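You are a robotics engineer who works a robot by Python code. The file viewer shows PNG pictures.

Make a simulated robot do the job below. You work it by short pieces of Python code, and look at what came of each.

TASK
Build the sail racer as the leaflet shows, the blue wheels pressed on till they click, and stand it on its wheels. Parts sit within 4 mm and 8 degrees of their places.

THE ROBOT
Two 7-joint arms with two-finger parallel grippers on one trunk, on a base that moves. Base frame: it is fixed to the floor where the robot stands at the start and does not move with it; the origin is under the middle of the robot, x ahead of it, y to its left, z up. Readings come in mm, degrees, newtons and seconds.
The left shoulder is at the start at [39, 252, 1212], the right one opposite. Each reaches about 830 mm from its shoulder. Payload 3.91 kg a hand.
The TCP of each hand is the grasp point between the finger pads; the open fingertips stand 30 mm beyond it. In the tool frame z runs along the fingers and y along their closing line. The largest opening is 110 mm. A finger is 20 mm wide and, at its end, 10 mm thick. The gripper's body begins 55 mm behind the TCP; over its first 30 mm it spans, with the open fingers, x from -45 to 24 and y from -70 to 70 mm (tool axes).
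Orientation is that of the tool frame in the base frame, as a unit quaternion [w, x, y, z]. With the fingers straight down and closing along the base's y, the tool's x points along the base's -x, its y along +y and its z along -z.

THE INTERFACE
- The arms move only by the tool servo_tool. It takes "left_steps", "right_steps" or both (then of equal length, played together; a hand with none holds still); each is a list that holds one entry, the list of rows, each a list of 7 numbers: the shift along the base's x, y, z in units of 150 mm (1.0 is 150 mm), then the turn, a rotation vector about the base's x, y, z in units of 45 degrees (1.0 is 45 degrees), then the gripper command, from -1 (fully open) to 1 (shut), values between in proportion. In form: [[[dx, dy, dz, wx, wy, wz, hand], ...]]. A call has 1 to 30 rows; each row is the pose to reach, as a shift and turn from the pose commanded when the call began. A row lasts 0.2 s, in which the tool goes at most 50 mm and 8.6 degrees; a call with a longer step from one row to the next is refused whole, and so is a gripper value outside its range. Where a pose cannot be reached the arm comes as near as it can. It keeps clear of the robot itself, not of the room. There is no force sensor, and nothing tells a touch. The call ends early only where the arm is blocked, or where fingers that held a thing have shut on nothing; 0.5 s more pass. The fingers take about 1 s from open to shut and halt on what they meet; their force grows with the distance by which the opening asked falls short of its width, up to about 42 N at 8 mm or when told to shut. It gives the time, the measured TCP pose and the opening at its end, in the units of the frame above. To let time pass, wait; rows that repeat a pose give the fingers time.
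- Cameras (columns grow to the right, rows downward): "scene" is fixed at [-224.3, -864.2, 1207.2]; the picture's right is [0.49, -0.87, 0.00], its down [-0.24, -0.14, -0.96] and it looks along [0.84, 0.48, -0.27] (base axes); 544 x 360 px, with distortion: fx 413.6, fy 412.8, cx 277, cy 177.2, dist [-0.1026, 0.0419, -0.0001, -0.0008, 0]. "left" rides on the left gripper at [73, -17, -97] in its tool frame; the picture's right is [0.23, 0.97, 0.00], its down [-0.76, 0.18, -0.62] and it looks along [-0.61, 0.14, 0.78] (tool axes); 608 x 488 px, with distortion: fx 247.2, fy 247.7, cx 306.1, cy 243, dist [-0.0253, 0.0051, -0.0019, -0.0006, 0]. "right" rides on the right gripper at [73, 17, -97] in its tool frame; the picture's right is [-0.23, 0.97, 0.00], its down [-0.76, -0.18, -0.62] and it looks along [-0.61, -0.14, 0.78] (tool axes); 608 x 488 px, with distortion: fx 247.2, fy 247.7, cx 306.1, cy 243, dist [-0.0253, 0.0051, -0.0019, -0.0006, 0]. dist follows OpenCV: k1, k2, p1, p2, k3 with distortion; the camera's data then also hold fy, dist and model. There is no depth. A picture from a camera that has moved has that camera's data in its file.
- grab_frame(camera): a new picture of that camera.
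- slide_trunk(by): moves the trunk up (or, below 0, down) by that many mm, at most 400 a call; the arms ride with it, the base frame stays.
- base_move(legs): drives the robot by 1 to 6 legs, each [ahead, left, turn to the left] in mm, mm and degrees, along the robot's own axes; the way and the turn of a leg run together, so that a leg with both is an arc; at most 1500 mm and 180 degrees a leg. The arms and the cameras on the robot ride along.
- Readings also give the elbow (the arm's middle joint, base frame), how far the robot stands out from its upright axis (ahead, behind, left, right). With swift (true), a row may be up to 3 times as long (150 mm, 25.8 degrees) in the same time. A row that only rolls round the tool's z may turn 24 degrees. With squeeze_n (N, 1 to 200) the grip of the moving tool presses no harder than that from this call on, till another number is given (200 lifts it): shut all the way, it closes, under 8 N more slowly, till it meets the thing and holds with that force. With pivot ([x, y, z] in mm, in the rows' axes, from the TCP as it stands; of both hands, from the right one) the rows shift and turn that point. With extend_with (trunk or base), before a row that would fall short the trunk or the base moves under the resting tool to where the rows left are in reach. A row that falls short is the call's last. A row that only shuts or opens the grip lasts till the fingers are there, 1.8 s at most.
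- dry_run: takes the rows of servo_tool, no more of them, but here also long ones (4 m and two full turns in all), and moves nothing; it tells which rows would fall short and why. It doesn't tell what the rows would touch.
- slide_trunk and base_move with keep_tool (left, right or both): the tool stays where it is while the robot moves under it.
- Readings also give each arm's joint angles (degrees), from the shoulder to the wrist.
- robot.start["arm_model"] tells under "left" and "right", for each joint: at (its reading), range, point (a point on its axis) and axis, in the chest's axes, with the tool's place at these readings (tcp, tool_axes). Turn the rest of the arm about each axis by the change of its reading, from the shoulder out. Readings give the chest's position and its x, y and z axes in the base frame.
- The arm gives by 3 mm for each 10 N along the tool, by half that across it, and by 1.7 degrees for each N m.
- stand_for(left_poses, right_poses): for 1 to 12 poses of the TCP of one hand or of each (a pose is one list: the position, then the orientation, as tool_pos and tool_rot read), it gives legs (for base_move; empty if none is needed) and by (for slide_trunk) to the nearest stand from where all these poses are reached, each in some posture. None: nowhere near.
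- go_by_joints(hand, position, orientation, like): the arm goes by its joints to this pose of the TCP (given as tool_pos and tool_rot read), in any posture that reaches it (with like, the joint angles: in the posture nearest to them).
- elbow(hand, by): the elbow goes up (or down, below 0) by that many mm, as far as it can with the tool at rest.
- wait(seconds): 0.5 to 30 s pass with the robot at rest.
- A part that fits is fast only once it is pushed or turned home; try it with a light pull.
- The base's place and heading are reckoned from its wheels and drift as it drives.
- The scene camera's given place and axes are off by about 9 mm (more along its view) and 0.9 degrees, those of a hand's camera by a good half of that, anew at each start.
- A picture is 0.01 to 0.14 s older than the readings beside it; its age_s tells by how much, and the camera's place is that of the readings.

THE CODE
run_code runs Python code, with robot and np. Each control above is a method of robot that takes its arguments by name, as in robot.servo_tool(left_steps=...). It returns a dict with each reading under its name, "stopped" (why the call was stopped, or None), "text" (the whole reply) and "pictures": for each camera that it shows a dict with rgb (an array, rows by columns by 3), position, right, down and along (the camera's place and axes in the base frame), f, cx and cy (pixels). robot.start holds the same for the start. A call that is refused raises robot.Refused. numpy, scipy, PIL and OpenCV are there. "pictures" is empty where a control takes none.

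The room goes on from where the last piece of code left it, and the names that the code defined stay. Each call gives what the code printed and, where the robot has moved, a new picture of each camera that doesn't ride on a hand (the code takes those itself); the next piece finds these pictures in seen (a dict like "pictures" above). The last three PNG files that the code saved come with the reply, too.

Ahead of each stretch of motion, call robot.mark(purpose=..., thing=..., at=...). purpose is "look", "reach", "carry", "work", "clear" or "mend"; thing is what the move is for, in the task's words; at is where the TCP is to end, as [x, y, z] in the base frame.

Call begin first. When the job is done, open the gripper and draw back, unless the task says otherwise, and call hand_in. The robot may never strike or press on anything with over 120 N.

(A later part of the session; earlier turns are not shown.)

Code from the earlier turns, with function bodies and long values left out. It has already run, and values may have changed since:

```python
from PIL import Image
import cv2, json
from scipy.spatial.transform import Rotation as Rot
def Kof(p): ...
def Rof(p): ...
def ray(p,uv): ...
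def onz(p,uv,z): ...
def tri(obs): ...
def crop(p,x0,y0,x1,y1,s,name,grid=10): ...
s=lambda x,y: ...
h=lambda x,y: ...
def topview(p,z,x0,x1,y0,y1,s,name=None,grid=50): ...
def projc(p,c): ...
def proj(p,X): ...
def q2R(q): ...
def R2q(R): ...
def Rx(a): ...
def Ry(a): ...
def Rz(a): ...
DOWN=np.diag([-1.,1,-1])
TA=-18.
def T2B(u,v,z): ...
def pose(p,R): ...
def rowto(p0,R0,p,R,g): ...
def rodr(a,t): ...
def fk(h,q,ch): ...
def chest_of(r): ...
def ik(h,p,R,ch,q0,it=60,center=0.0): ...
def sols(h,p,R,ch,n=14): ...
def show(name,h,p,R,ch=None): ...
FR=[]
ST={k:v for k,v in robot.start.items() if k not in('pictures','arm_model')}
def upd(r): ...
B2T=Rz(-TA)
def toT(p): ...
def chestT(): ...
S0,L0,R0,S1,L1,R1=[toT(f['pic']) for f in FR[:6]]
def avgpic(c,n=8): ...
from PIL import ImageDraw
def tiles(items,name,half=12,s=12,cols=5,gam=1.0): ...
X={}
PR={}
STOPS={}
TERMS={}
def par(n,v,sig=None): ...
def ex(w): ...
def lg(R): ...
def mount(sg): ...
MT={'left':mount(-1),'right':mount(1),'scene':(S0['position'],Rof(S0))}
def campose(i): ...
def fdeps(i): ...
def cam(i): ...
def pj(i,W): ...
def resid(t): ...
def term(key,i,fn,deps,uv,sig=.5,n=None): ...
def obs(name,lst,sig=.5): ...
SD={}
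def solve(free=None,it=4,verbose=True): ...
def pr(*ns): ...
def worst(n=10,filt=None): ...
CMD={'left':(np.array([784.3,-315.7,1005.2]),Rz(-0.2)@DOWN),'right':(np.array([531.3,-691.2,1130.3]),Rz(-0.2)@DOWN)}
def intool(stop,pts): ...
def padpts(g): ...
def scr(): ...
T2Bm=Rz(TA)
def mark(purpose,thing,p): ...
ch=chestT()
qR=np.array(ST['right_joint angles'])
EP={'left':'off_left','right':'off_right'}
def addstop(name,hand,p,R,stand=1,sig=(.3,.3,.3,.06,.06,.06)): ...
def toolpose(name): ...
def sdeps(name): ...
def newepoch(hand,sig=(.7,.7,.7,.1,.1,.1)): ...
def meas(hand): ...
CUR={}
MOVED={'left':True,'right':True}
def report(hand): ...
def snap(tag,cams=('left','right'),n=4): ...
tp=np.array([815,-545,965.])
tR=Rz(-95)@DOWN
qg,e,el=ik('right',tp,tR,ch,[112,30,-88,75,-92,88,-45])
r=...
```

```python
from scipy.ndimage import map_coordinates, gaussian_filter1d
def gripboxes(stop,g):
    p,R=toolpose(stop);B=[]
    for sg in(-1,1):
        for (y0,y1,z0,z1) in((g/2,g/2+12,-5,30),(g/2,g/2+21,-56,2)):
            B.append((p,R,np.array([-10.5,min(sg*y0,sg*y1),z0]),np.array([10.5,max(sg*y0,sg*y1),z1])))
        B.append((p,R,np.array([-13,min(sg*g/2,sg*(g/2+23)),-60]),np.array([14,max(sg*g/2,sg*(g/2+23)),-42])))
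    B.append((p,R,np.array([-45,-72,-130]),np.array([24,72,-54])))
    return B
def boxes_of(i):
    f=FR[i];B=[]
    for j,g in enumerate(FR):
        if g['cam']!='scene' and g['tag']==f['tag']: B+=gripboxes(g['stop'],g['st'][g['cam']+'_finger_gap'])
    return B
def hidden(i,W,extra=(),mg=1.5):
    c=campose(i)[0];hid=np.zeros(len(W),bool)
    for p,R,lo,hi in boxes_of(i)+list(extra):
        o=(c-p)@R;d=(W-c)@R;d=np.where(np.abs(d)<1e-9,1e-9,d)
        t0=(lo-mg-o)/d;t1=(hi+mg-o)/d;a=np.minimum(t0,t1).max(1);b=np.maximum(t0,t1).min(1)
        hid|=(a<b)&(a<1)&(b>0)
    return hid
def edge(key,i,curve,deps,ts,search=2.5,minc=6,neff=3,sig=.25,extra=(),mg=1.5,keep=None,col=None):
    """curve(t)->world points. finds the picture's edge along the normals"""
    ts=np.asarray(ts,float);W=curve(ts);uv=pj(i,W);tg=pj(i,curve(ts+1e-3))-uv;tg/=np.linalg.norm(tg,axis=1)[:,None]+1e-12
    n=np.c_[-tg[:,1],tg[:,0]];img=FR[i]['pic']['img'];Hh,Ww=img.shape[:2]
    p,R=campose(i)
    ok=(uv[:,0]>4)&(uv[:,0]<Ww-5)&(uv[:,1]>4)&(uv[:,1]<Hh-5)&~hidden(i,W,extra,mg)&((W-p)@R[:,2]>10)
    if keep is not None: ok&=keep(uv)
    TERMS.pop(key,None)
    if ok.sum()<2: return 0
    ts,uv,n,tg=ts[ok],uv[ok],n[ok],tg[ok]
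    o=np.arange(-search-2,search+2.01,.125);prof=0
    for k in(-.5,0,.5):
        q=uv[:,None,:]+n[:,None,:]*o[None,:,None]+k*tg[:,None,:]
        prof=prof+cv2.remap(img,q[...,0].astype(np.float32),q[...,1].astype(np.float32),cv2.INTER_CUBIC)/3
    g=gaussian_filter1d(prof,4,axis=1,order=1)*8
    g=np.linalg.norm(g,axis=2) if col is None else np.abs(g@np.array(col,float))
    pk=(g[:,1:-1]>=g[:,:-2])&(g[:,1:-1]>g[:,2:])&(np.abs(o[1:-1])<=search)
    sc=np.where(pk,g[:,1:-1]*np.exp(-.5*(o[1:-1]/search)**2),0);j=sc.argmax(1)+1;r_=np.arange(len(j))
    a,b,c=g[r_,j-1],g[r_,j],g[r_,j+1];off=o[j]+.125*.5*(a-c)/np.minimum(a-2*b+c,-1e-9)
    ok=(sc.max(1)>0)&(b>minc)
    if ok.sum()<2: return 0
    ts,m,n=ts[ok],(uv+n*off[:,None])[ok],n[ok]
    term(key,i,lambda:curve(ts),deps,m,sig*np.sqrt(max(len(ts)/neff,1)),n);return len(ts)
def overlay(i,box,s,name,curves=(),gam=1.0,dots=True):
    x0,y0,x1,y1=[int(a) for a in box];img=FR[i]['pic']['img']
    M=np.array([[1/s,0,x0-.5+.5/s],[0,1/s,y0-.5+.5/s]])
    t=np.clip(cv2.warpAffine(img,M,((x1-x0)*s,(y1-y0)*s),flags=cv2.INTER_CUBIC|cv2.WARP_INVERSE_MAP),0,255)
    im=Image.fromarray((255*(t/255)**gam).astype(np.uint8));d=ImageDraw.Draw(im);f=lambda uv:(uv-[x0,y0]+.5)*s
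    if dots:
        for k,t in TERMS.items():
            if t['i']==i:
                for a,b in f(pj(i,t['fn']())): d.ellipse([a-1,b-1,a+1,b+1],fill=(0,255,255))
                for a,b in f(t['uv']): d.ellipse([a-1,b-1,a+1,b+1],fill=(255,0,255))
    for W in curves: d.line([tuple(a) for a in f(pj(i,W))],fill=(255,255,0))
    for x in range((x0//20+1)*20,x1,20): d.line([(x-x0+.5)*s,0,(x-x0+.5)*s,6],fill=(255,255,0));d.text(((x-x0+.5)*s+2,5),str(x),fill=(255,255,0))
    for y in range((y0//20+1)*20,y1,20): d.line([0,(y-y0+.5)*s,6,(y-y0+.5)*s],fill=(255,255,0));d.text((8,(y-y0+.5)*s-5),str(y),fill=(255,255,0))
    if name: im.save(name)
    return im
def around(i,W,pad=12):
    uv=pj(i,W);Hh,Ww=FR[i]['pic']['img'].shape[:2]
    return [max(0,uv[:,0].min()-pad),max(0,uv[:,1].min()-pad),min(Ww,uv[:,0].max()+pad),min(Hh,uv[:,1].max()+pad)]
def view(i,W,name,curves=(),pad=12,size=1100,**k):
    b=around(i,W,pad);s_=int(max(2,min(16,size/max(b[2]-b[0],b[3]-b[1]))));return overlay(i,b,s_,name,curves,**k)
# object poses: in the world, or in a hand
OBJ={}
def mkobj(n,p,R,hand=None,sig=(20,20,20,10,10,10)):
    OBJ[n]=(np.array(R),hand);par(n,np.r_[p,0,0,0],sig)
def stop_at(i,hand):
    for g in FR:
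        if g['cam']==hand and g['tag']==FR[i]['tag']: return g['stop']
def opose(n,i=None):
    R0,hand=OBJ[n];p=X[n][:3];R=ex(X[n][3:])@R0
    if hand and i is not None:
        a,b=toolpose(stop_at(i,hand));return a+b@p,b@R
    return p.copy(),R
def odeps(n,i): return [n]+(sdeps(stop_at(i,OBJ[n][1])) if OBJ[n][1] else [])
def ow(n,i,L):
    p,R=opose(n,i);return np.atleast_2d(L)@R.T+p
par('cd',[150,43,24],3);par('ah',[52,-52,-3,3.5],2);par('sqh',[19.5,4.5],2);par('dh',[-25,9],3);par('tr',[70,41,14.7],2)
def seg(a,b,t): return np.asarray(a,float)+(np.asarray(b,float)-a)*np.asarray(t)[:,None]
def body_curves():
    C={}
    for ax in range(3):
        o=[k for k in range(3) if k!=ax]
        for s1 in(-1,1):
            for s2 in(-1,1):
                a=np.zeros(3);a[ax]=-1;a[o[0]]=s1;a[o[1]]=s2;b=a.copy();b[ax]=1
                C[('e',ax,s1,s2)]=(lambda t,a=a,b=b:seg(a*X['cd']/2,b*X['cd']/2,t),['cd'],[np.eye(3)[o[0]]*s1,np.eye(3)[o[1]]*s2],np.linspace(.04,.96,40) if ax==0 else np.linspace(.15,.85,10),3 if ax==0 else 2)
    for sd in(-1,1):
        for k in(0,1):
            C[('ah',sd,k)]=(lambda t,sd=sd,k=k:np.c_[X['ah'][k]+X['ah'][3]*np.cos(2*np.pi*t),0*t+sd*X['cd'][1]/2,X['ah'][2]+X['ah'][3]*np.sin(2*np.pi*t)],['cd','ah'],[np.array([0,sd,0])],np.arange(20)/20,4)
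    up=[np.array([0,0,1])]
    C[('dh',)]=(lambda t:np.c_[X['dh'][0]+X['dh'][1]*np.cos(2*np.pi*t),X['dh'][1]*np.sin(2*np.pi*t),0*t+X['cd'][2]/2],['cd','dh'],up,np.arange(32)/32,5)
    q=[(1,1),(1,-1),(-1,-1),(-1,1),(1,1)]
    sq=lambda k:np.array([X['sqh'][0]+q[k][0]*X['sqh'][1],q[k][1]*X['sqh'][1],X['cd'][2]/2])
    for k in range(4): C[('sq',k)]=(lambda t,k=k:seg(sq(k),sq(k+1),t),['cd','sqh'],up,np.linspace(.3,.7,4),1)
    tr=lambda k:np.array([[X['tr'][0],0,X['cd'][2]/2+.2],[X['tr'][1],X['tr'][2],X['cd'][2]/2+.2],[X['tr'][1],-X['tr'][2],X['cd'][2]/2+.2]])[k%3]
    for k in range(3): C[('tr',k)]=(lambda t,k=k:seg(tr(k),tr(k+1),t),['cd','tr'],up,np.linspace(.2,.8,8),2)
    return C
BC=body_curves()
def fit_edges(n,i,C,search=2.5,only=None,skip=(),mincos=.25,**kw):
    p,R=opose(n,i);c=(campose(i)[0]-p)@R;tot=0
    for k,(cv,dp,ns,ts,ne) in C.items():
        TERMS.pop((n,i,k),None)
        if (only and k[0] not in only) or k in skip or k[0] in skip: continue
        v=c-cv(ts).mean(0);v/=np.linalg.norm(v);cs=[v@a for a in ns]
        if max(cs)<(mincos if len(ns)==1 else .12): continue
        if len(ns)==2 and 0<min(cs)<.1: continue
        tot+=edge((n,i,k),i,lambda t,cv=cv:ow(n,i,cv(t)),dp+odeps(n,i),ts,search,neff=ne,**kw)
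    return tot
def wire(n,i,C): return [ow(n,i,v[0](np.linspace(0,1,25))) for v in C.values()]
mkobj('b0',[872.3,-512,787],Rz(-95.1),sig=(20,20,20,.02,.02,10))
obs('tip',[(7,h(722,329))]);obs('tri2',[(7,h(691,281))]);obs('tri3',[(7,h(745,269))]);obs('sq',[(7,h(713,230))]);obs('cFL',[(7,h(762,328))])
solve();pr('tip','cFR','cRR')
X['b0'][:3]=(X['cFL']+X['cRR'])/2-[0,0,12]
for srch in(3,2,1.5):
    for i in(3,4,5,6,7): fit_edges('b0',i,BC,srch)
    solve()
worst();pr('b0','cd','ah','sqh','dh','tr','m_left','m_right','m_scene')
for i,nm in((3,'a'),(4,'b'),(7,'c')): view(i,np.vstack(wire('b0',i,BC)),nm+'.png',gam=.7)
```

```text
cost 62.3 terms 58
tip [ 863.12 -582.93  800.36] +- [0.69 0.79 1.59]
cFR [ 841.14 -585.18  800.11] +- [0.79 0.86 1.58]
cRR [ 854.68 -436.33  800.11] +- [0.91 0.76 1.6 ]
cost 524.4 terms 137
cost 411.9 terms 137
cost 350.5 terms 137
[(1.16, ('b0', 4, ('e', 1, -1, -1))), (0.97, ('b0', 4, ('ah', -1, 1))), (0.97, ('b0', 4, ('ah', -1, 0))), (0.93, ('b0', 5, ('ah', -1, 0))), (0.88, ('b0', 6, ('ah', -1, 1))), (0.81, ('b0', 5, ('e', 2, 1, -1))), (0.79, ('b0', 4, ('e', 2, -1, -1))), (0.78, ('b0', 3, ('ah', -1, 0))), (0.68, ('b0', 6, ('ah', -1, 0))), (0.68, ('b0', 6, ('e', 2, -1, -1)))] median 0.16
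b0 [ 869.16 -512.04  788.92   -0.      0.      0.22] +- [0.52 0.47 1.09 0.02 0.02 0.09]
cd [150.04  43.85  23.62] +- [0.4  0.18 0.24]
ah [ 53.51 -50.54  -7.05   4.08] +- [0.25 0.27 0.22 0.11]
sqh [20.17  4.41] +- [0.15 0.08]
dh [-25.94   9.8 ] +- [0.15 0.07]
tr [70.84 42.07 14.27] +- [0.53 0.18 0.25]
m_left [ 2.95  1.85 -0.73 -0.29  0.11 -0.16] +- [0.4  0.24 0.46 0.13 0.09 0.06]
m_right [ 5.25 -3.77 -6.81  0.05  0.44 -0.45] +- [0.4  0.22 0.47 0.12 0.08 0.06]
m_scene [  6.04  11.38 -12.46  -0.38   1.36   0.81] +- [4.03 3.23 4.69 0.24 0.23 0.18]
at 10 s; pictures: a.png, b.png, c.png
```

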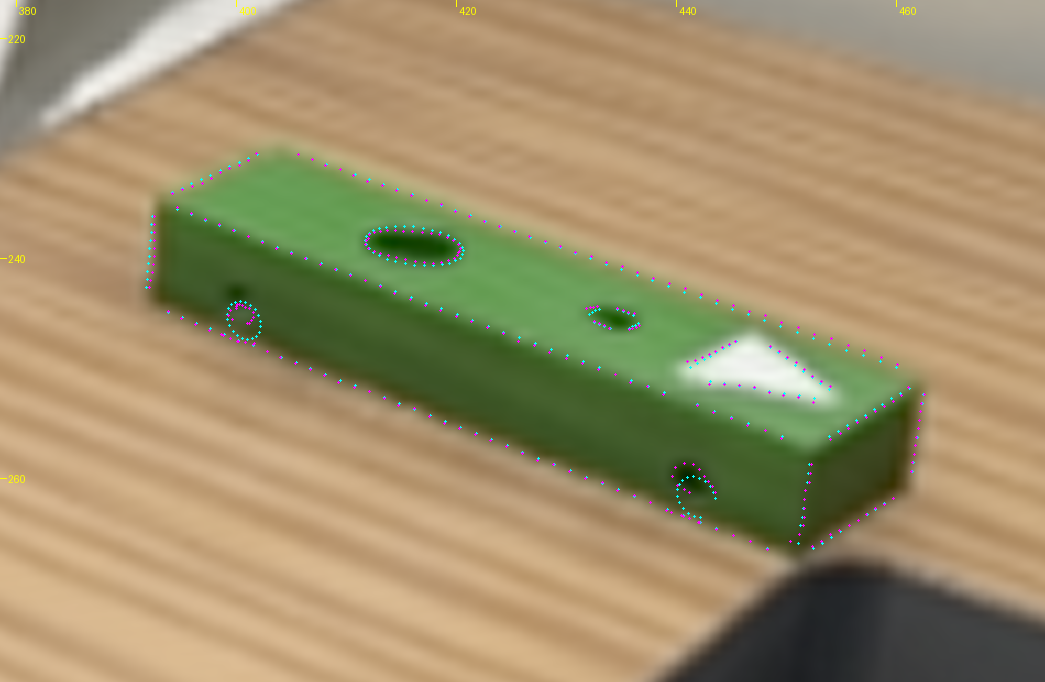

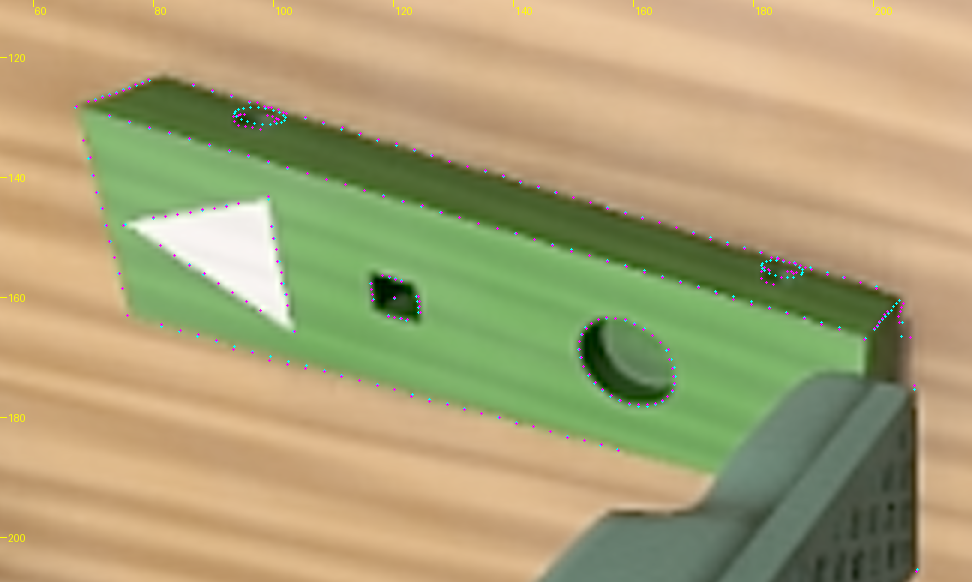

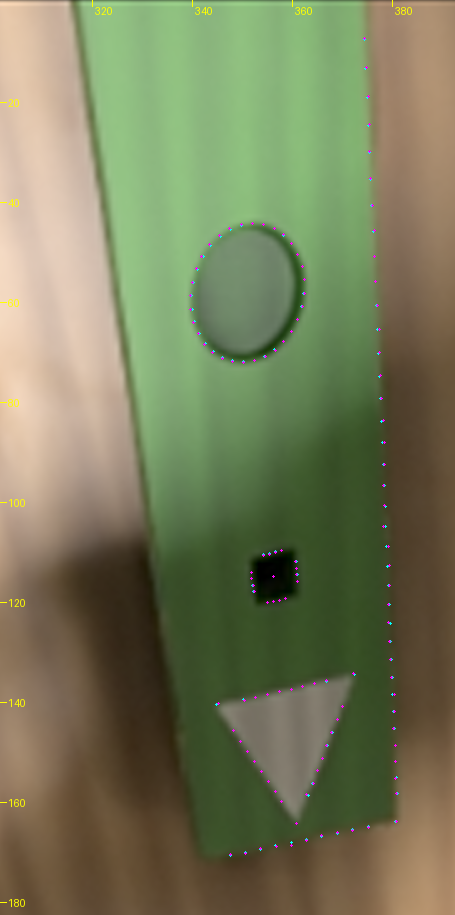

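```python
for k in list(TERMS):
    if isinstance(k,tuple) and k[0]=='b0' and (k[2][0]=='ah' or np.sqrt(np.mean((resid(TERMS[k])*TERMS[k]['sig'])**2))>.55): TERMS.pop(k)
par('ah',[52,-52,-5,3.5],2)
solve()
from scipy.interpolate import PchipInterpolator
GR={'left':110.,'right':110.}
def g2c(g): return float(np.clip(1-2*g/110,-1,1))
def mkpath(hand,wps,step,rstep):
    p0,R0=CMD[hand];K=[np.r_[0,0,0,0,0,0,GR[hand]]];T=[0];Rp=R0
    for w in wps:
        p,R=np.array(w[0],float),w[1];g=w[2] if len(w)>2 else K[-1][6]
        k=np.r_[p-p0,lg(R@R0.T),g];T.append(T[-1]+max(np.linalg.norm(k[:3]-K[-1][:3])/step,np.linalg.norm(lg(R@Rp.T))/rstep,.2));K.append(k);Rp=R
    return PchipInterpolator(np.array(T)/T[-1],np.array(K)),T[-1]
def ease(N,a=None):
    if N<=2: return np.arange(1,N+1)/N
    a=a or min(3,N/2.5);k=np.arange(N)+.5;v=np.minimum(1,np.minimum(k+.3,N-k)/a);return np.cumsum(v)/v.sum()
def rows_for(left=None,right=None,step=42,rstep=8,n=None):
    W={h_:mkpath(h_,w,step,rstep) for h_,w in(('left',left),('right',right)) if w}
    N=n or max(1,int(np.ceil(max(v[1] for v in W.values())))+ (2 if max(v[1] for v in W.values())>1 else 0))
    while True:
        out={};ok=True
        for h_,(f,_) in W.items():
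            K=f(np.r_[0,ease(N)])
            if np.linalg.norm(np.diff(K[:,:3],axis=0),axis=1).max()>49 or max(np.linalg.norm(lg(ex(a)@ex(b).T)) for a,b in zip(K[1:,3:6],K[:-1,3:6]))>8.45: ok=False
            out[h_+'_steps']=[[[float(a) for a in np.r_[T2Bm@k[:3]/150,T2Bm@k[3:6]/45,g2c(k[6])]] for k in K[1:]]]
        if ok: break
        N+=1
    assert N<=30,N
    return out
def dry(left=None,right=None,**k):
    a=rows_for(left,right,**k);r=robot.dry_run(**a);print('rows',len(list(a.values())[0][0]),r['text']);return 'short' not in r['text'] or 'no row' in r['text']
def go(left=None,right=None,squeeze=None,**k):
    global ch
    a=rows_for(left,right,**k)
    if squeeze: a['squeeze_n']=squeeze
    r=upd(robot.servo_tool(**a));ch=chestT()
    extra={k:v for k,v in r.items() if k not in robot.start and k!='pictures'}
    if r['stopped'] or extra: print('!!',r['stopped'],extra)
    for h_,w in(('left',left),('right',right)):
        if w:
            if np.abs(np.array(w[-1][0])-CMD[h_][0]).max()>1e-6 or np.abs(w[-1][1]-CMD[h_][1]).max()>1e-6 or len(w)>1: MOVED[h_]=True
            CMD[h_]=(np.array(w[-1][0],float),w[-1][1])
            for x in w:
                if len(x)>2: GR[h_]=x[2]
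            report(h_)
    return r
def grip(hand,g,squeeze=None): return go(**{hand:[CMD[hand]+(g,)]},squeeze=squeeze,n=1)
print('collar',tri([(cam(0),(254.5,192)),(cam(1),(31,187)),(cam(4),(530,165))]))
print('holder',tri([(cam(0),(255,209.5)),(cam(1),(63,170)),(cam(4),(501,149))]))
mp=tri([(cam(0),(255,209.5)),(cam(1),(63,170)),(cam(4),(501,149))])[0]
o,d=ray(cam(0),(254,155));print('mast top',o+d*np.hypot(*(mp-o)[:2])/np.hypot(*d[:2]))
pr('b0','ax1','ax2','head')
pb,Rb=opose('b0');Rg=Rb@DOWN;pg=pb+Rb@[33,0,0]+[0,0,-12+5+30];print(pg,lg(Rg@DOWN))
Y90=Rz(-90)@DOWN
dry(right=[(pg+[0,0,45],Rg,75)])
dry(left=[([745,-110,1000],Rz(-55)@DOWN,70),([742,5,975],Y90,40)])
dry(left=[([680,-170,975],Rz(-35)@DOWN,80),([670,-50,955],Rz(-70)@DOWN,60),([725,5,935],Y90,40)])
```

```text
cost 143.8 terms 125
collar (array([747.34, -74.97, 847.14]), [1.2, 0.8, 1.4])
holder (array([747.22, -75.81, 797.37]), [1.5, 1.0, 1.0])
mast top [747.22 -75.81 948.5 ]
b0 [ 869.13 -511.95  789.02   -0.     -0.      0.14] +- [0.52 0.49 1.11 0.02 0.02 0.1 ]
ax1 [745.1  -12.96 850.94] +- [0.98 1.65 1.23]
ax2 [789.49  51.16 850.95] +- [1.18 2.19 1.24]
head [544.94  -8.45 820.67] +- [1.37 2.06 2.37]
[ 866.28 -544.83  812.03] [ -0.    -0.   -94.96]
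rows 5 every row is in reach
rows 14 every row is in reach
rows 14 every row is in reach
at 10 s; pictures: scene
```

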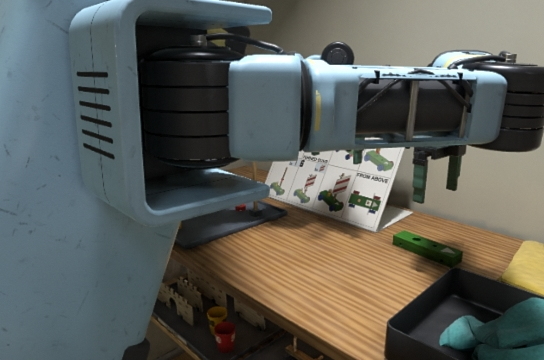

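```python
mark('reach','green body and red-wheel axle',pg)
go(right=[(pg+[0,0,45],Rg,75)],left=[([755,-150,1005],Rz(-48)@DOWN,75),([745,-45,1003],Rz(-82)@DOWN,50),([744,-10,980],Y90,44)])
iL,iR=snap('near body')
```

```text
!! None {"left joints allow a turn about the tool's z of": [120.0, -220.0], "right joints allow a turn about the tool's z of": [230.0, -110.0]}
left cmd [744. -10. 980.] read-cmd [-1.2   0.79 -0.6 ] [-0.09  0.07 -0.39] fk-cmd [-0.23 -0.55  1.44] [-0.06  0.04 -0.33] gap 44.6 q [105.4, 50.7, -73.8, 97.2, 85.0, -99.3, -44.9] trunk 97.0
right cmd [ 866.28 -544.83  857.03] read-cmd [ 0.47  0.11 -0.03] [0.04 0.41 0.11] fk-cmd [-0.08 -0.44  1.76] [0.05 0.25 0.18] gap 74.0 q [104.5, 23.7, -89.1, 52.3, -95.5, 81.6, -56.5] trunk 97.0
near body {'left': 8, 'right': 9}
at 14 s; pictures: scene, left.png, right.png
```

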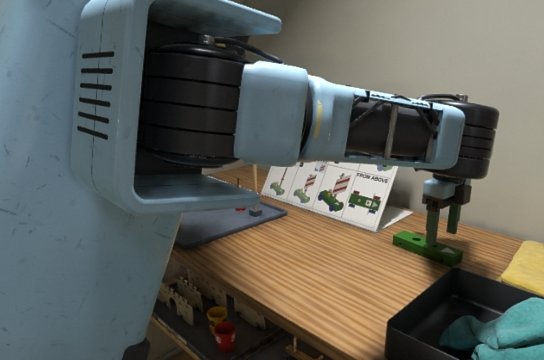

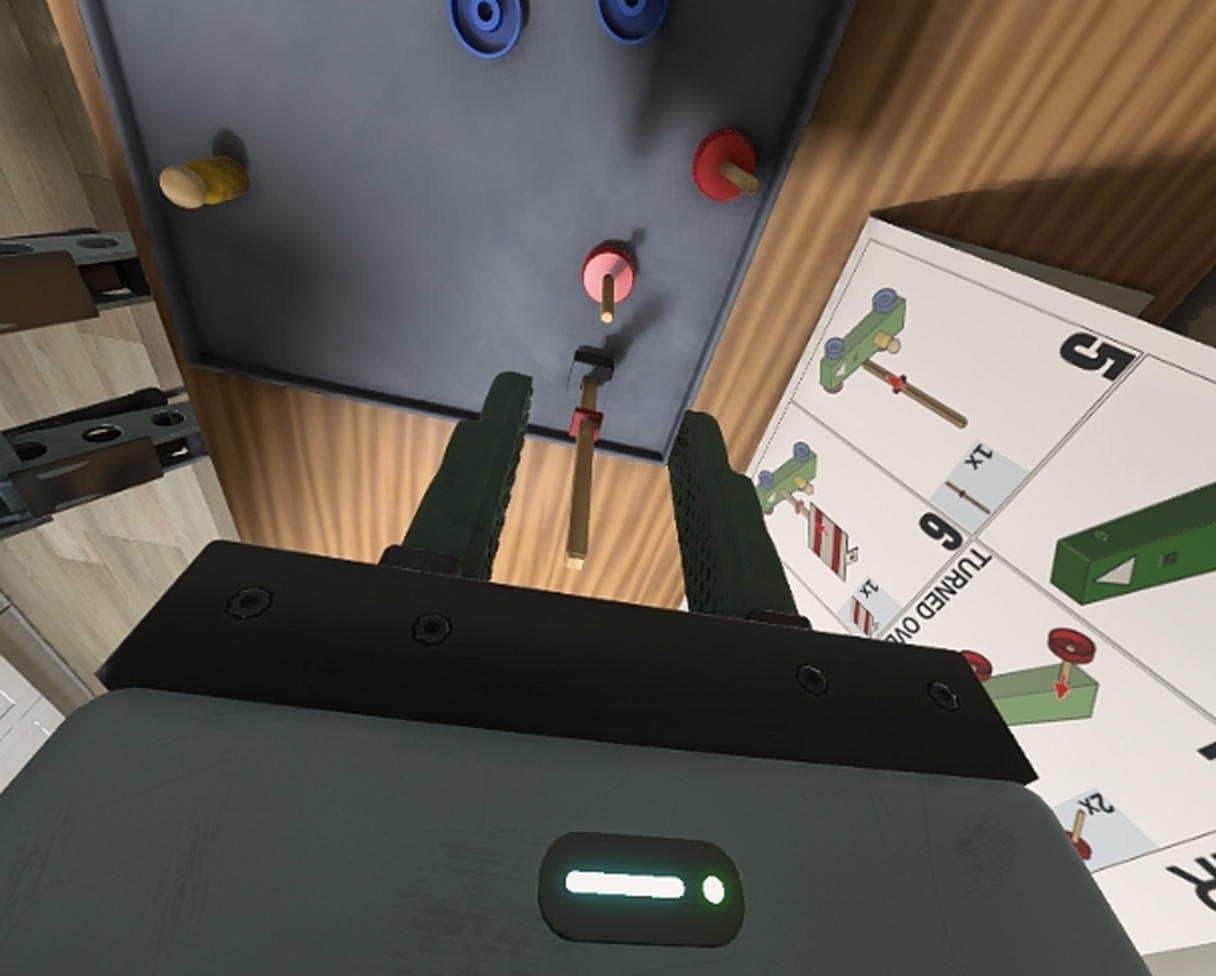

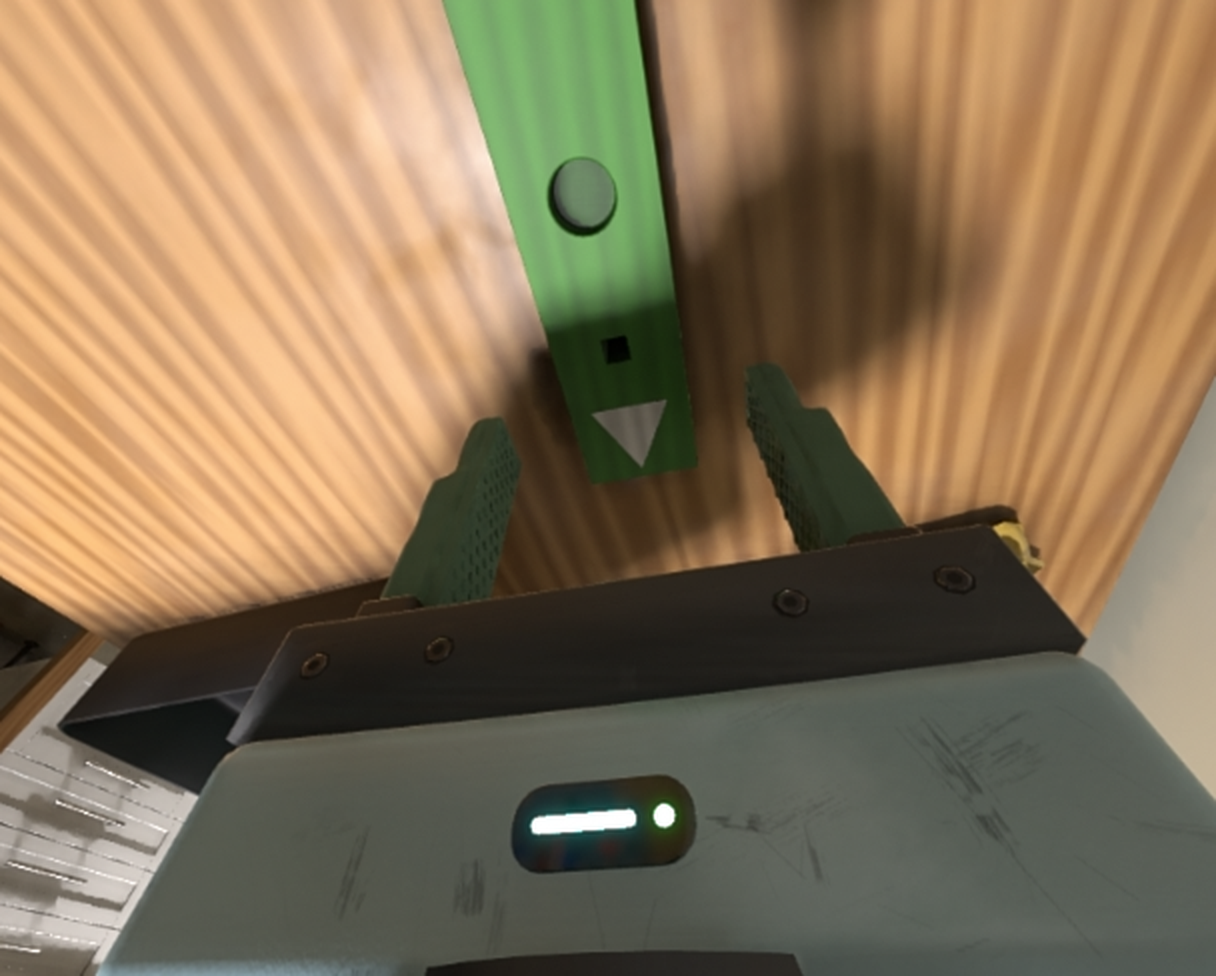

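```python
for c in('left','right'): par('fko_'+c,np.zeros(3),.08)
def readterm(i):
    f=FR[i];c=f['cam'];sn=f['stop'];st=f['st']
    pm,Rm=B2T@np.array(st[c+'_tool_pos']),B2T@q2R(st[c+'_tool_rot']);pt=toT(f['pic']);R2=Rof(pt)@MT[c][1].T
    cc=chest_of(st);pf,Rf,_,_=fk(c,st[c+'_joint angles'],(B2T@cc[0],B2T@cc[1]))
    p2=pt['position']-Rf@(MT[c][0]+np.array([-.4,0,-.4]));f['pf']=pf;f['pm']=pm;f['p2']=p2;f['pfrel']=pf-B2T@cc[0]
    def fn():
        a,b=toolpose(sn);return np.r_[(a-pm)/.8,lg(b@Rm.T)/.18,(a-p2)/1.,lg(b@R2.T)/.18,lg(b@(Rf@ex(X['fko_'+c])).T)/.08]
    term(('read',sn),None,fn,sdeps(sn)+['fko_'+c],None,1.)
    PR[sn][1][:]=[.45,.45,.45,.25,.25,.25]
for i in range(4,10): readterm(i)
for n in X:
    if n.startswith('off_'): PR[n][1][3:]=.05
# the arms did not move while the base drove
term('same',None,lambda:np.r_[X['s1'][3:]-X['s4'][3:],X['s2'][3:]-X['s5'][3:]],['s1','s2','s4','s5'],None,.08)
def snap(tag,cams=('left','right'),n=4):
    out=[];tag=f'{tag}#{len(FR)}'
    for c in cams:
        p=avgpic(c,n);i=len(FR);FR.append(dict(cam=c,pic=p,st=dict(ST),tag=tag,stand=1));out.append(i)
        if c!='scene':
            if MOVED[c]:
                CUR[c]=addstop(f's{i}',c,*CMD[c]);MOVED[c]=False;FR[i]['stop']=CUR[c];readterm(i)
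            else:
                a=CUR[c];b=addstop(f's{i}',c,*CMD[c],sig=3);X[b][:]=X[a];CUR[c]=b;FR[i]['stop']=b
                term(('hold',b),None,lambda a=a,b=b:(X[a]-X[b])/np.array([.2,.2,.2,.06,.06,.06]),[a,b],None,1.)
        Image.fromarray(p['rgb']).resize((p['rgb'].shape[1]*2,p['rgb'].shape[0]*2),Image.LANCZOS).save(c+'.png')
    print(tag,dict(zip(cams,out)));return out
def circ(r,z,t): return np.c_[r*np.cos(2*np.pi*t),r*np.sin(2*np.pi*t),z+0*t]
def azim(n,i,r=0):
    p,R=opose(n,i);c=(campose(i)[0]-p)@R;d=np.hypot(c[0],c[1]);return np.arctan2(c[1],c[0]),np.arccos(min(r/d,1)),c
def sil(key,n,i,rf,z0,z1,deps,N=14,neff=2,**kw):
    a,b,c=azim(n,i,rf());tot=0
    for sg in(-1,1):
        ca,sa=np.cos(a+sg*b),np.sin(a+sg*b)
        tot+=edge((n,i,(key,sg)),i,lambda t,ca=ca,sa=sa:ow(n,i,np.c_[0*t+rf()*ca,0*t+rf()*sa,z0+(z1-z0)*t]),deps+odeps(n,i),np.linspace(0,1,N),neff=neff,**kw)
    return tot
def ring(key,n,i,rz,deps,t0=0,t1=1,N=32,neff=5,**kw):
    a,_,_=azim(n,i)   # t=0 faces the camera
    return edge((n,i,(key,)),i,lambda t:ow(n,i,circ(*rz(),t)),deps+odeps(n,i),a/2/np.pi+t0+(t1-t0)*(np.arange(N)+.5)/N,neff=neff,**kw)
par('ad',[15,12,3,70],[1,1,.5,2])
RED=[.8,-.4,-.4]
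def fit_axle(n,i,search=2,z0=16,z1=66,wheel=True,tip=True,**kw):
    A=lambda:X['ad']
    sil('rod',n,i,lambda:A()[2],z0,z1,['ad'],search=search,**kw)
    if wheel:
        ring('wt',n,i,lambda:(A()[0],A()[1]),['ad'],-.43,.43,search=search,**kw)
        _,b,c=azim(n,i,15)
        if np.hypot(c[0],c[1])>.3*c[2]+15: ring('wb',n,i,lambda:(A()[0],0.3),['ad'],-.18,.18,N=12,neff=1,search=search,col=RED,**kw)
    if tip: ring('tip',n,i,lambda:(A()[2]-.6,A()[3]),['ad'],.42,.58,N=5,neff=1.5,search=search,**kw)
def axwire(n,i):
    t=np.linspace(0,1,30);A=X['ad'];return [ow(n,i,circ(r,z,t)) for r,z in((A[0],0),(A[0],A[1]),(A[2],A[1]),(A[2],A[3]))]
obs('lfL',[(8,h(869,215))]);obs('ax1',[(8,h(607,317))]);obs('ax2',[(8,h(752,186))],.8);obs('head',[(8,h(183,187))],.7)
solve(verbose=False)
FLAT=(20,20,20,.02,.02,.02)
for k in'12': mkobj('A'+k,X['ax'+k]-[0,0,70],np.eye(3),sig=FLAT)
par('ztray',781,5);par('ztab',777,5)
def onplane(n,pl,fn=lambda:0,deps=[]): term(('on',n),None,lambda:X[n][2]-fn()-X[pl][0],[n,pl]+deps,None,.05)
onplane('A1','ztray');onplane('A2','ztray');onplane('b0','ztab',lambda:X['cd'][2]/2,['cd'])
for srch in(3,1.5):
    fit_edges('b0',9,BC,srch,skip=('ah',))
    fit_axle('A1',1,1.5);fit_axle('A1',8,1.5);fit_axle('A2',8,1.5);fit_axle('A2',4,1.5);fit_axle('A2',6,1.5)
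    for i in(4,6): fit_axle('A1',i,1.5,z0=35,wheel=False)
    solve()
worst();pr('b0','cd','sqh','dh','tr','m_left','m_right','A1','A2','ad','ztab','ztray','s6','s7','s8','s9')
view(8,np.vstack(axwire('A1',8)+axwire('A2',8)),'a.png');overlay(8,(210,0,350,45),10,'b.png',gam=.7);overlay(8,(265,165,325,295),8,'c.png',gam=.7)
```

```text
cost 308.9 terms 177
cost 287.5 terms 177
[(0.52, ('A2', 8, ('wt',))), (0.47, ('b0', 3, ('sq', 2))), (0.47, ('A1', 8, ('rod', 1))), (0.47, ('A1', 8, ('wt',))), (0.46, ('A2', 4, ('rod', 1))), (0.46, ('A2', 6, ('rod', 1))), (0.45, ('tri2', 5)), (0.41, ('lfR', 0)), (0.39, ('tip', 0)), (0.39, ('A2', 6, ('wt',)))] median 0.16
b0 [ 869.05 -511.61  789.45   -0.      0.      0.07] +- [0.34 0.36 0.68 0.02 0.02 0.07]
cd [149.65  43.9   23.62] +- [0.32 0.13 0.23]
sqh [20.19  4.41] +- [0.15 0.06]
dh [-25.87   9.85] +- [0.16 0.05]
tr [70.73 42.05 14.23] +- [0.42 0.16 0.2 ]
m_left [ 3.19  1.73 -0.99 -0.32  0.13 -0.15] +- [0.29 0.19 0.43 0.08 0.06 0.05]
m_right [ 5.52 -3.65 -7.07  0.01  0.41 -0.44] +- [0.3  0.18 0.44 0.08 0.06 0.05]
A1 [744.98 -13.35 780.46  -0.     0.    -0.  ] +- [0.4  0.48 0.74 0.02 0.02 0.02]
A2 [789.24  50.67 780.45  -0.    -0.     0.  ] +- [0.45 0.52 0.74 0.02 0.02 0.02]
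ad [13.9  13.03  2.9  71.82] +- [0.07 0.31 0.05 0.33]
ztab [777.64] +- [0.71]
ztray [780.45] +- [0.74]
s6 [-0.27 -0.16  0.16  0.   -0.01  0.01] +- [0.35 0.37 0.35 0.07 0.08 0.07]
s7 [ 0.05  0.09 -0.15  0.02  0.   -0.18] +- [0.32 0.32 0.35 0.08 0.08 0.08]
s8 [ 0.2   0.27 -0.21 -0.06  0.04 -0.27] +- [0.36 0.38 0.37 0.08 0.08 0.08]
s9 [ 0.05  0.2  -0.    0.03  0.25  0.15] +- [0.32 0.32 0.35 0.08 0.09 0.08]
at 14 s; pictures: a.png, b.png, c.png
```

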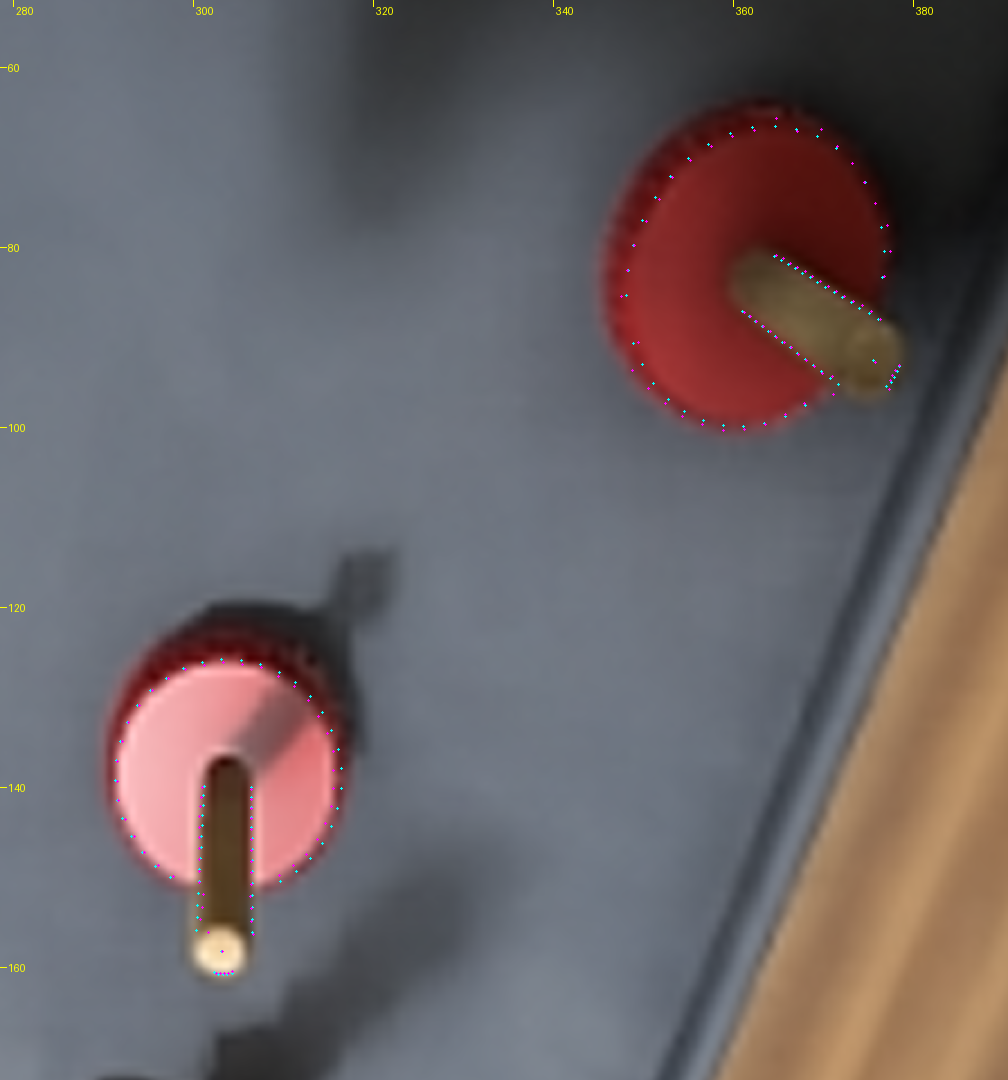

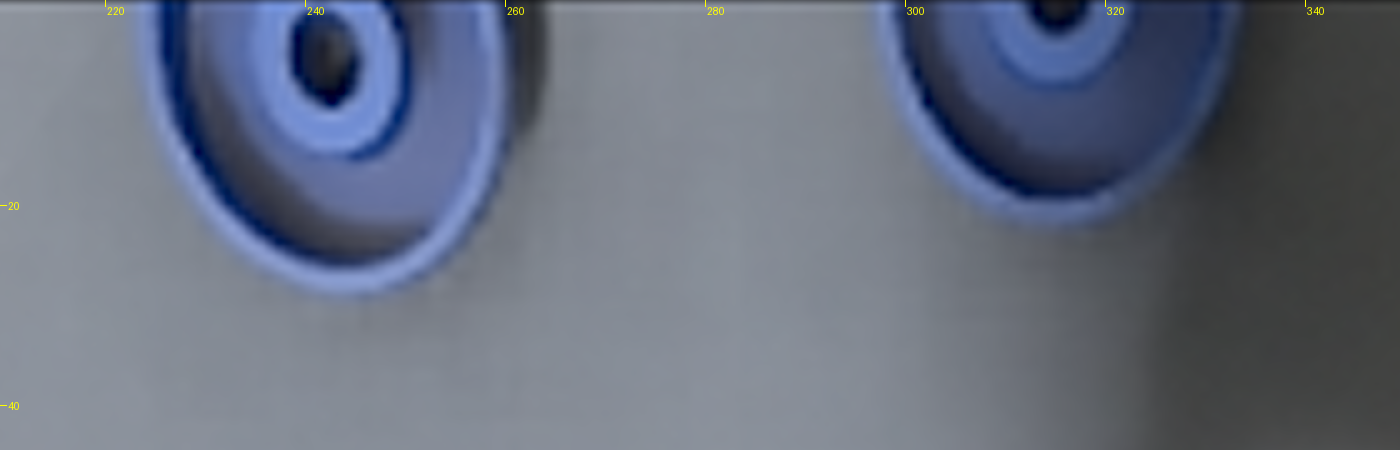

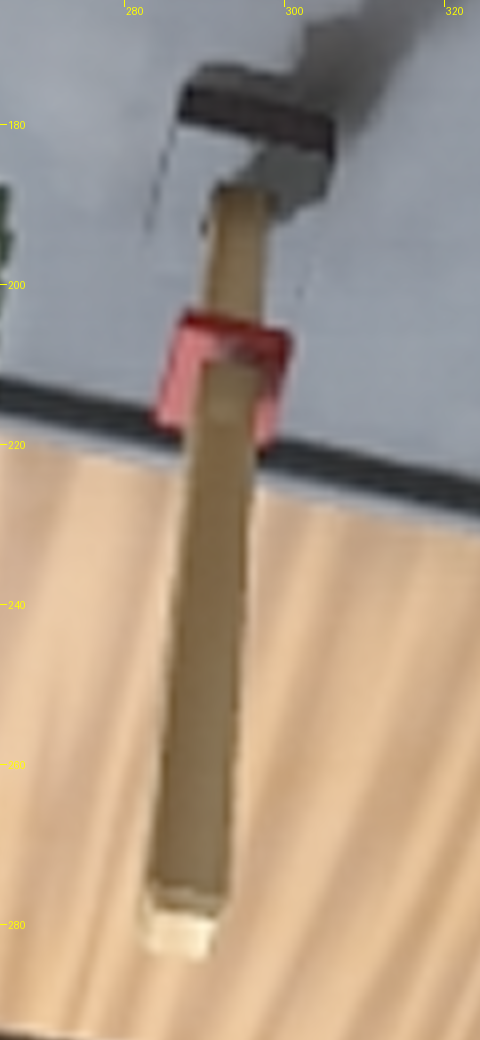

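```python
pb,Rb=opose('b0');Rg=Rb@DOWN;pg=pb+Rb@[33,0,0];pg[2]=X['ztab'][0]+4+30
pa=X['A1'][:3]+[0,0,X['ad'][3]-19+30]
mark('reach','green body and red-wheel axle',pg)
go(right=[(pg,Rg,62)],left=[(pa+[0,1,50],Y90,32),(pa,Y90,28)],step=30)
iL,iR=snap('around')
```

```text
!! None {"left joints allow a turn about the tool's z of": [120.0, -220.0], "right joints allow a turn about the tool's z of": [230.0, -110.0]}
left cmd [744.98 -13.35 863.28] read-cmd [-0.45 -2.14 -1.08] [-0.03  0.16 -0.07] fk-cmd [-0.69 -1.27  0.38] [-0.04  0.14 -0.13] gap 29.8 q [95.1, 49.3, -79.0, 94.3, 76.9, -86.7, -45.8] trunk 97.0
right cmd [ 866.16 -544.48  811.64] read-cmd [-0.01 -0.33 -0.94] [-0.03  0.32  0.18] fk-cmd [ 0.12 -0.28  1.17] [-0.07  0.18  0.14] gap 62.0 q [100.6, 21.2, -89.8, 47.2, -96.6, 77.3, -58.6] trunk 97.0
around#10 {'left': 10, 'right': 11}
at 15 s; pictures: scene, left.png, right.png
```

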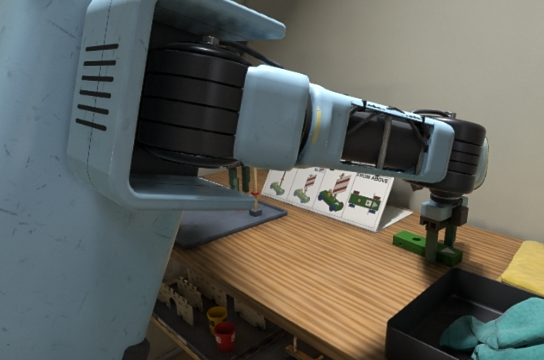

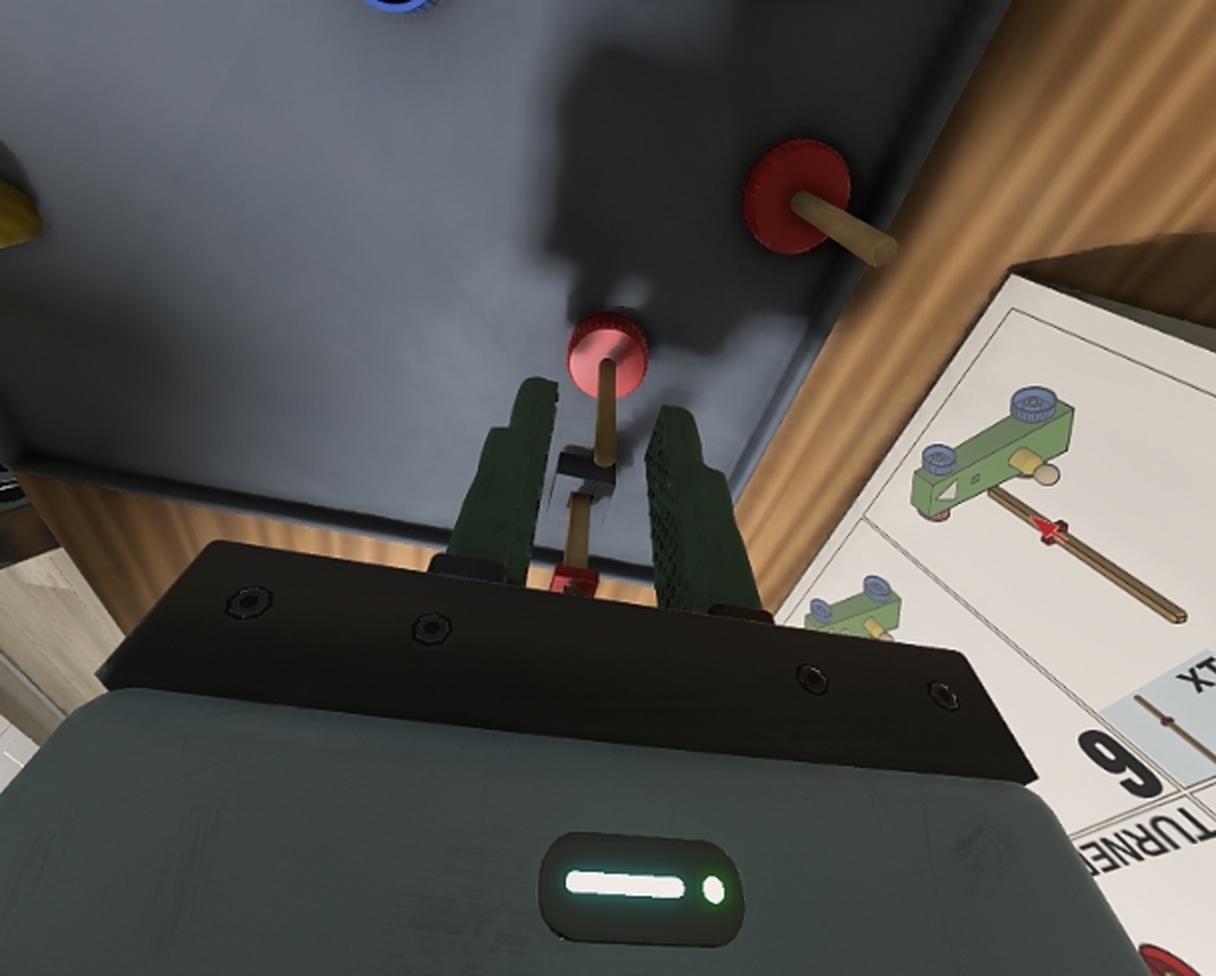

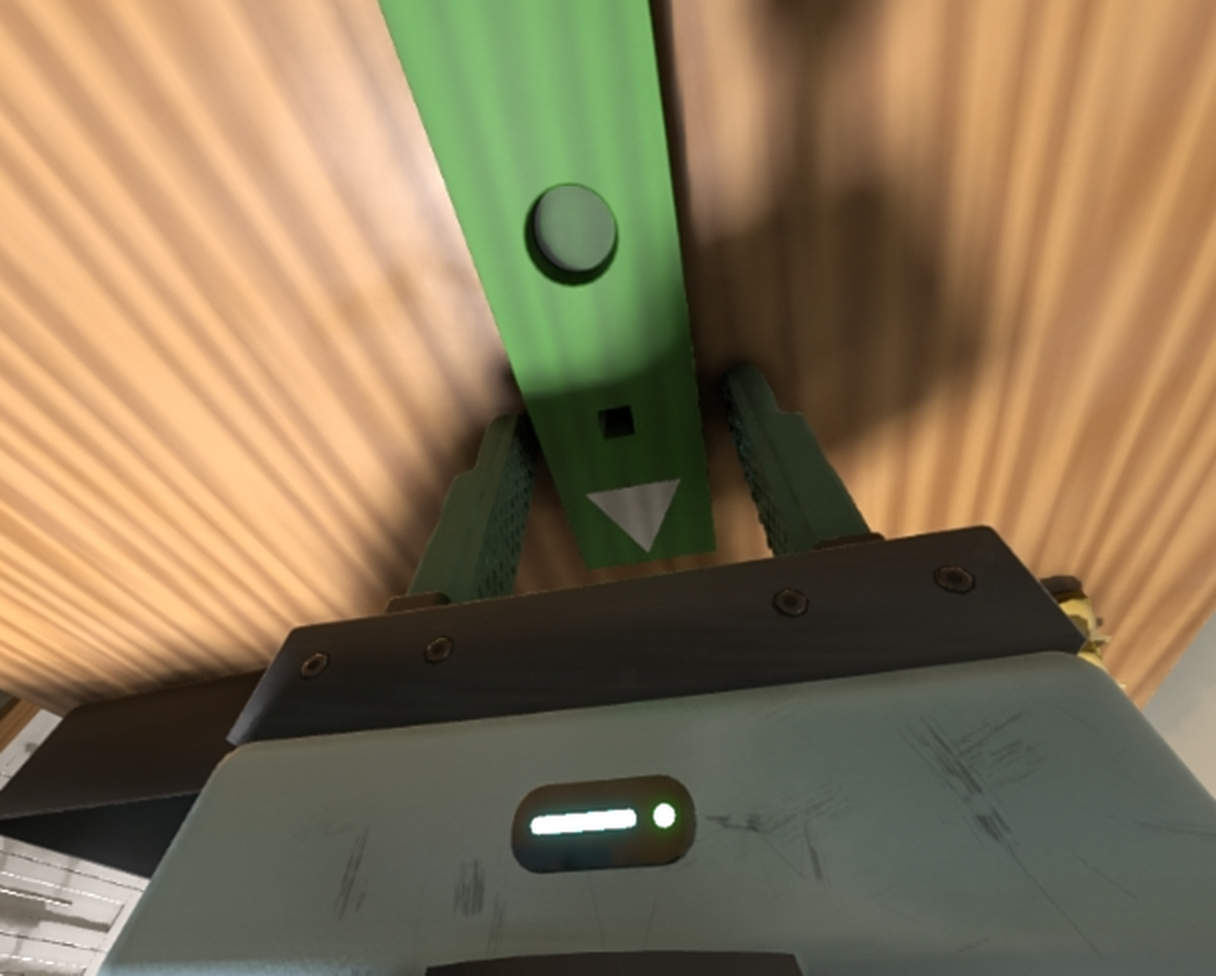

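```python
par('ad',[15,12,3,71.8],[.5,.7,.3,2]);par('wc',[1.3,1.3],.5)
def fit_axle(n,i,search=2,z0=16,z1=66,wheel=True,tip=True,**kw):
    A=lambda:X['ad']
    sil('rod',n,i,lambda:A()[2],z0,z1,['ad'],search=search,N=20,**kw)
    if wheel:
        ring('wt',n,i,lambda:(A()[0]-X['wc'][0],A()[1]),['ad','wc'],-.2,.2,N=16,neff=2,search=search,**kw)
        ring('wo1',n,i,lambda:(A()[0],A()[1]-X['wc'][1]),['ad','wc'],.25,.44,N=10,neff=1.5,search=search,col=RED,**kw)
        ring('wo2',n,i,lambda:(A()[0],A()[1]-X['wc'][1]),['ad','wc'],-.44,-.25,N=10,neff=1.5,search=search,col=RED,**kw)
        ring('wb',n,i,lambda:(A()[0],X['wc'][1]),['ad','wc'],-.23,.23,N=16,neff=1,search=search,col=RED,**kw)
    if tip: ring('tip',n,i,lambda:(A()[2]-.6,A()[3]),['ad'],.42,.58,N=5,neff=1.5,search=search,**kw)
def prune(th=.6,filt=None):
    out=[]
    for k,t in list(TERMS.items()):
        if t['n'] is not None and (filt is None or filt(k)) and np.sqrt(np.mean((resid(t)*t['sig'])**2))>th: TERMS.pop(k);out.append(k)
    if out: print('pruned',out)
obs('lfL',[(10,h(1011,273))])
for srch in(3,1.5):
    fit_edges('b0',11,BC,srch,skip=('ah',))
    fit_axle('A1',10,srch);fit_axle('A2',10,srch)
    fit_axle('A1',1,1.5);fit_axle('A1',8,1.5);fit_axle('A2',8,1.5);fit_axle('A2',4,1.5);fit_axle('A2',6,1.5)
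    solve()
prune();solve()
worst();pr('b0','cd','sqh','dh','tr','m_left','m_right','A1','A2','ad','wc','ztab','ztray','s8','s9','s10','s11',EP['left'],EP['right'])
def inhand(n,i,hand):
    p,R=opose(n,i);a,b=toolpose(stop_at(i,hand));return (p-a)@b,b.T@R
print(inhand('A1',10,'left')[0],inhand('b0',11,'right')[0])
view(10,np.vstack(axwire('A1',10)),'a.png',gam=.7,size=900);view(10,np.vstack(axwire('A2',10)),'b.png',gam=.7)
```

```text
cost 375.3 terms 216
cost 332.6 terms 216
pruned [('A2', 4, ('wt',))]
cost 321.5 terms 215
[(0.63, ('A2', 6, ('wt',))), (0.52, ('A1', 10, ('wb',))), (0.5, ('b0', 11, ('sq', 1))), (0.49, ('A2', 6, ('rod', 1))), (0.49, ('A2', 4, ('wo2',))), (0.46, ('b0', 3, ('sq', 2))), (0.45, ('tri2', 5)), (0.45, ('A2', 4, ('rod', 1))), (0.4, ('tip', 0)), (0.39, ('A1', 8, ('rod', 1)))] median 0.17
b0 [ 868.86 -511.64  790.01   -0.     -0.      0.04] +- [0.29 0.33 0.6  0.02 0.02 0.07]
cd [149.46  43.83  23.61] +- [0.31 0.11 0.22]
sqh [20.17  4.43] +- [0.14 0.05]
dh [-25.8    9.86] +- [0.16 0.04]
tr [70.54 42.02 14.21] +- [0.35 0.16 0.16]
m_left [ 3.44  1.67 -1.05 -0.39  0.13 -0.14] +- [0.26 0.18 0.42 0.07 0.06 0.05]
m_right [ 5.76 -3.6  -7.17 -0.04  0.42 -0.45] +- [0.27 0.17 0.43 0.07 0.06 0.05]
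A1 [744.99 -13.52 781.07  -0.     0.    -0.  ] +- [0.33 0.38 0.68 0.02 0.02 0.02]
A2 [789.22  50.34 781.1    0.     0.     0.  ] +- [0.37 0.4  0.68 0.02 0.02 0.02]
ad [14.69 12.42  2.96 71.5 ] +- [0.07 0.46 0.03 0.35]
wc [1.46 0.61] +- [0.11 0.26]
ztab [778.2] +- [0.63]
ztray [781.09] +- [0.68]
s8 [ 0.35  0.36 -0.03 -0.07 -0.02 -0.31] +- [0.3  0.3  0.34 0.08 0.08 0.08]
s9 [-0.09  0.01  0.24  0.03  0.25  0.13] +- [0.26 0.26 0.29 0.08 0.08 0.07]
s10 [-0.15 -0.35 -0.63 -0.1   0.1  -0.09] +- [0.29 0.3  0.3  0.08 0.08 0.08]
s11 [ 0.09  0.24 -0.41 -0.08  0.18  0.2 ] +- [0.26 0.27 0.3  0.08 0.08 0.07]
off_left6 [-0.24 -0.13 -0.41  0.   -0.01  0.02] +- [0.34 0.35 0.33 0.05 0.05 0.05]
off_right6 [ 0.12  0.66 -0.55  0.02 -0.   -0.01] +- [0.35 0.34 0.34 0.05 0.05 0.05]
[ 0.46  0.54 81.16] [32.06 -0.15 20.61]
at 15 s; pictures: a.png, b.png
```

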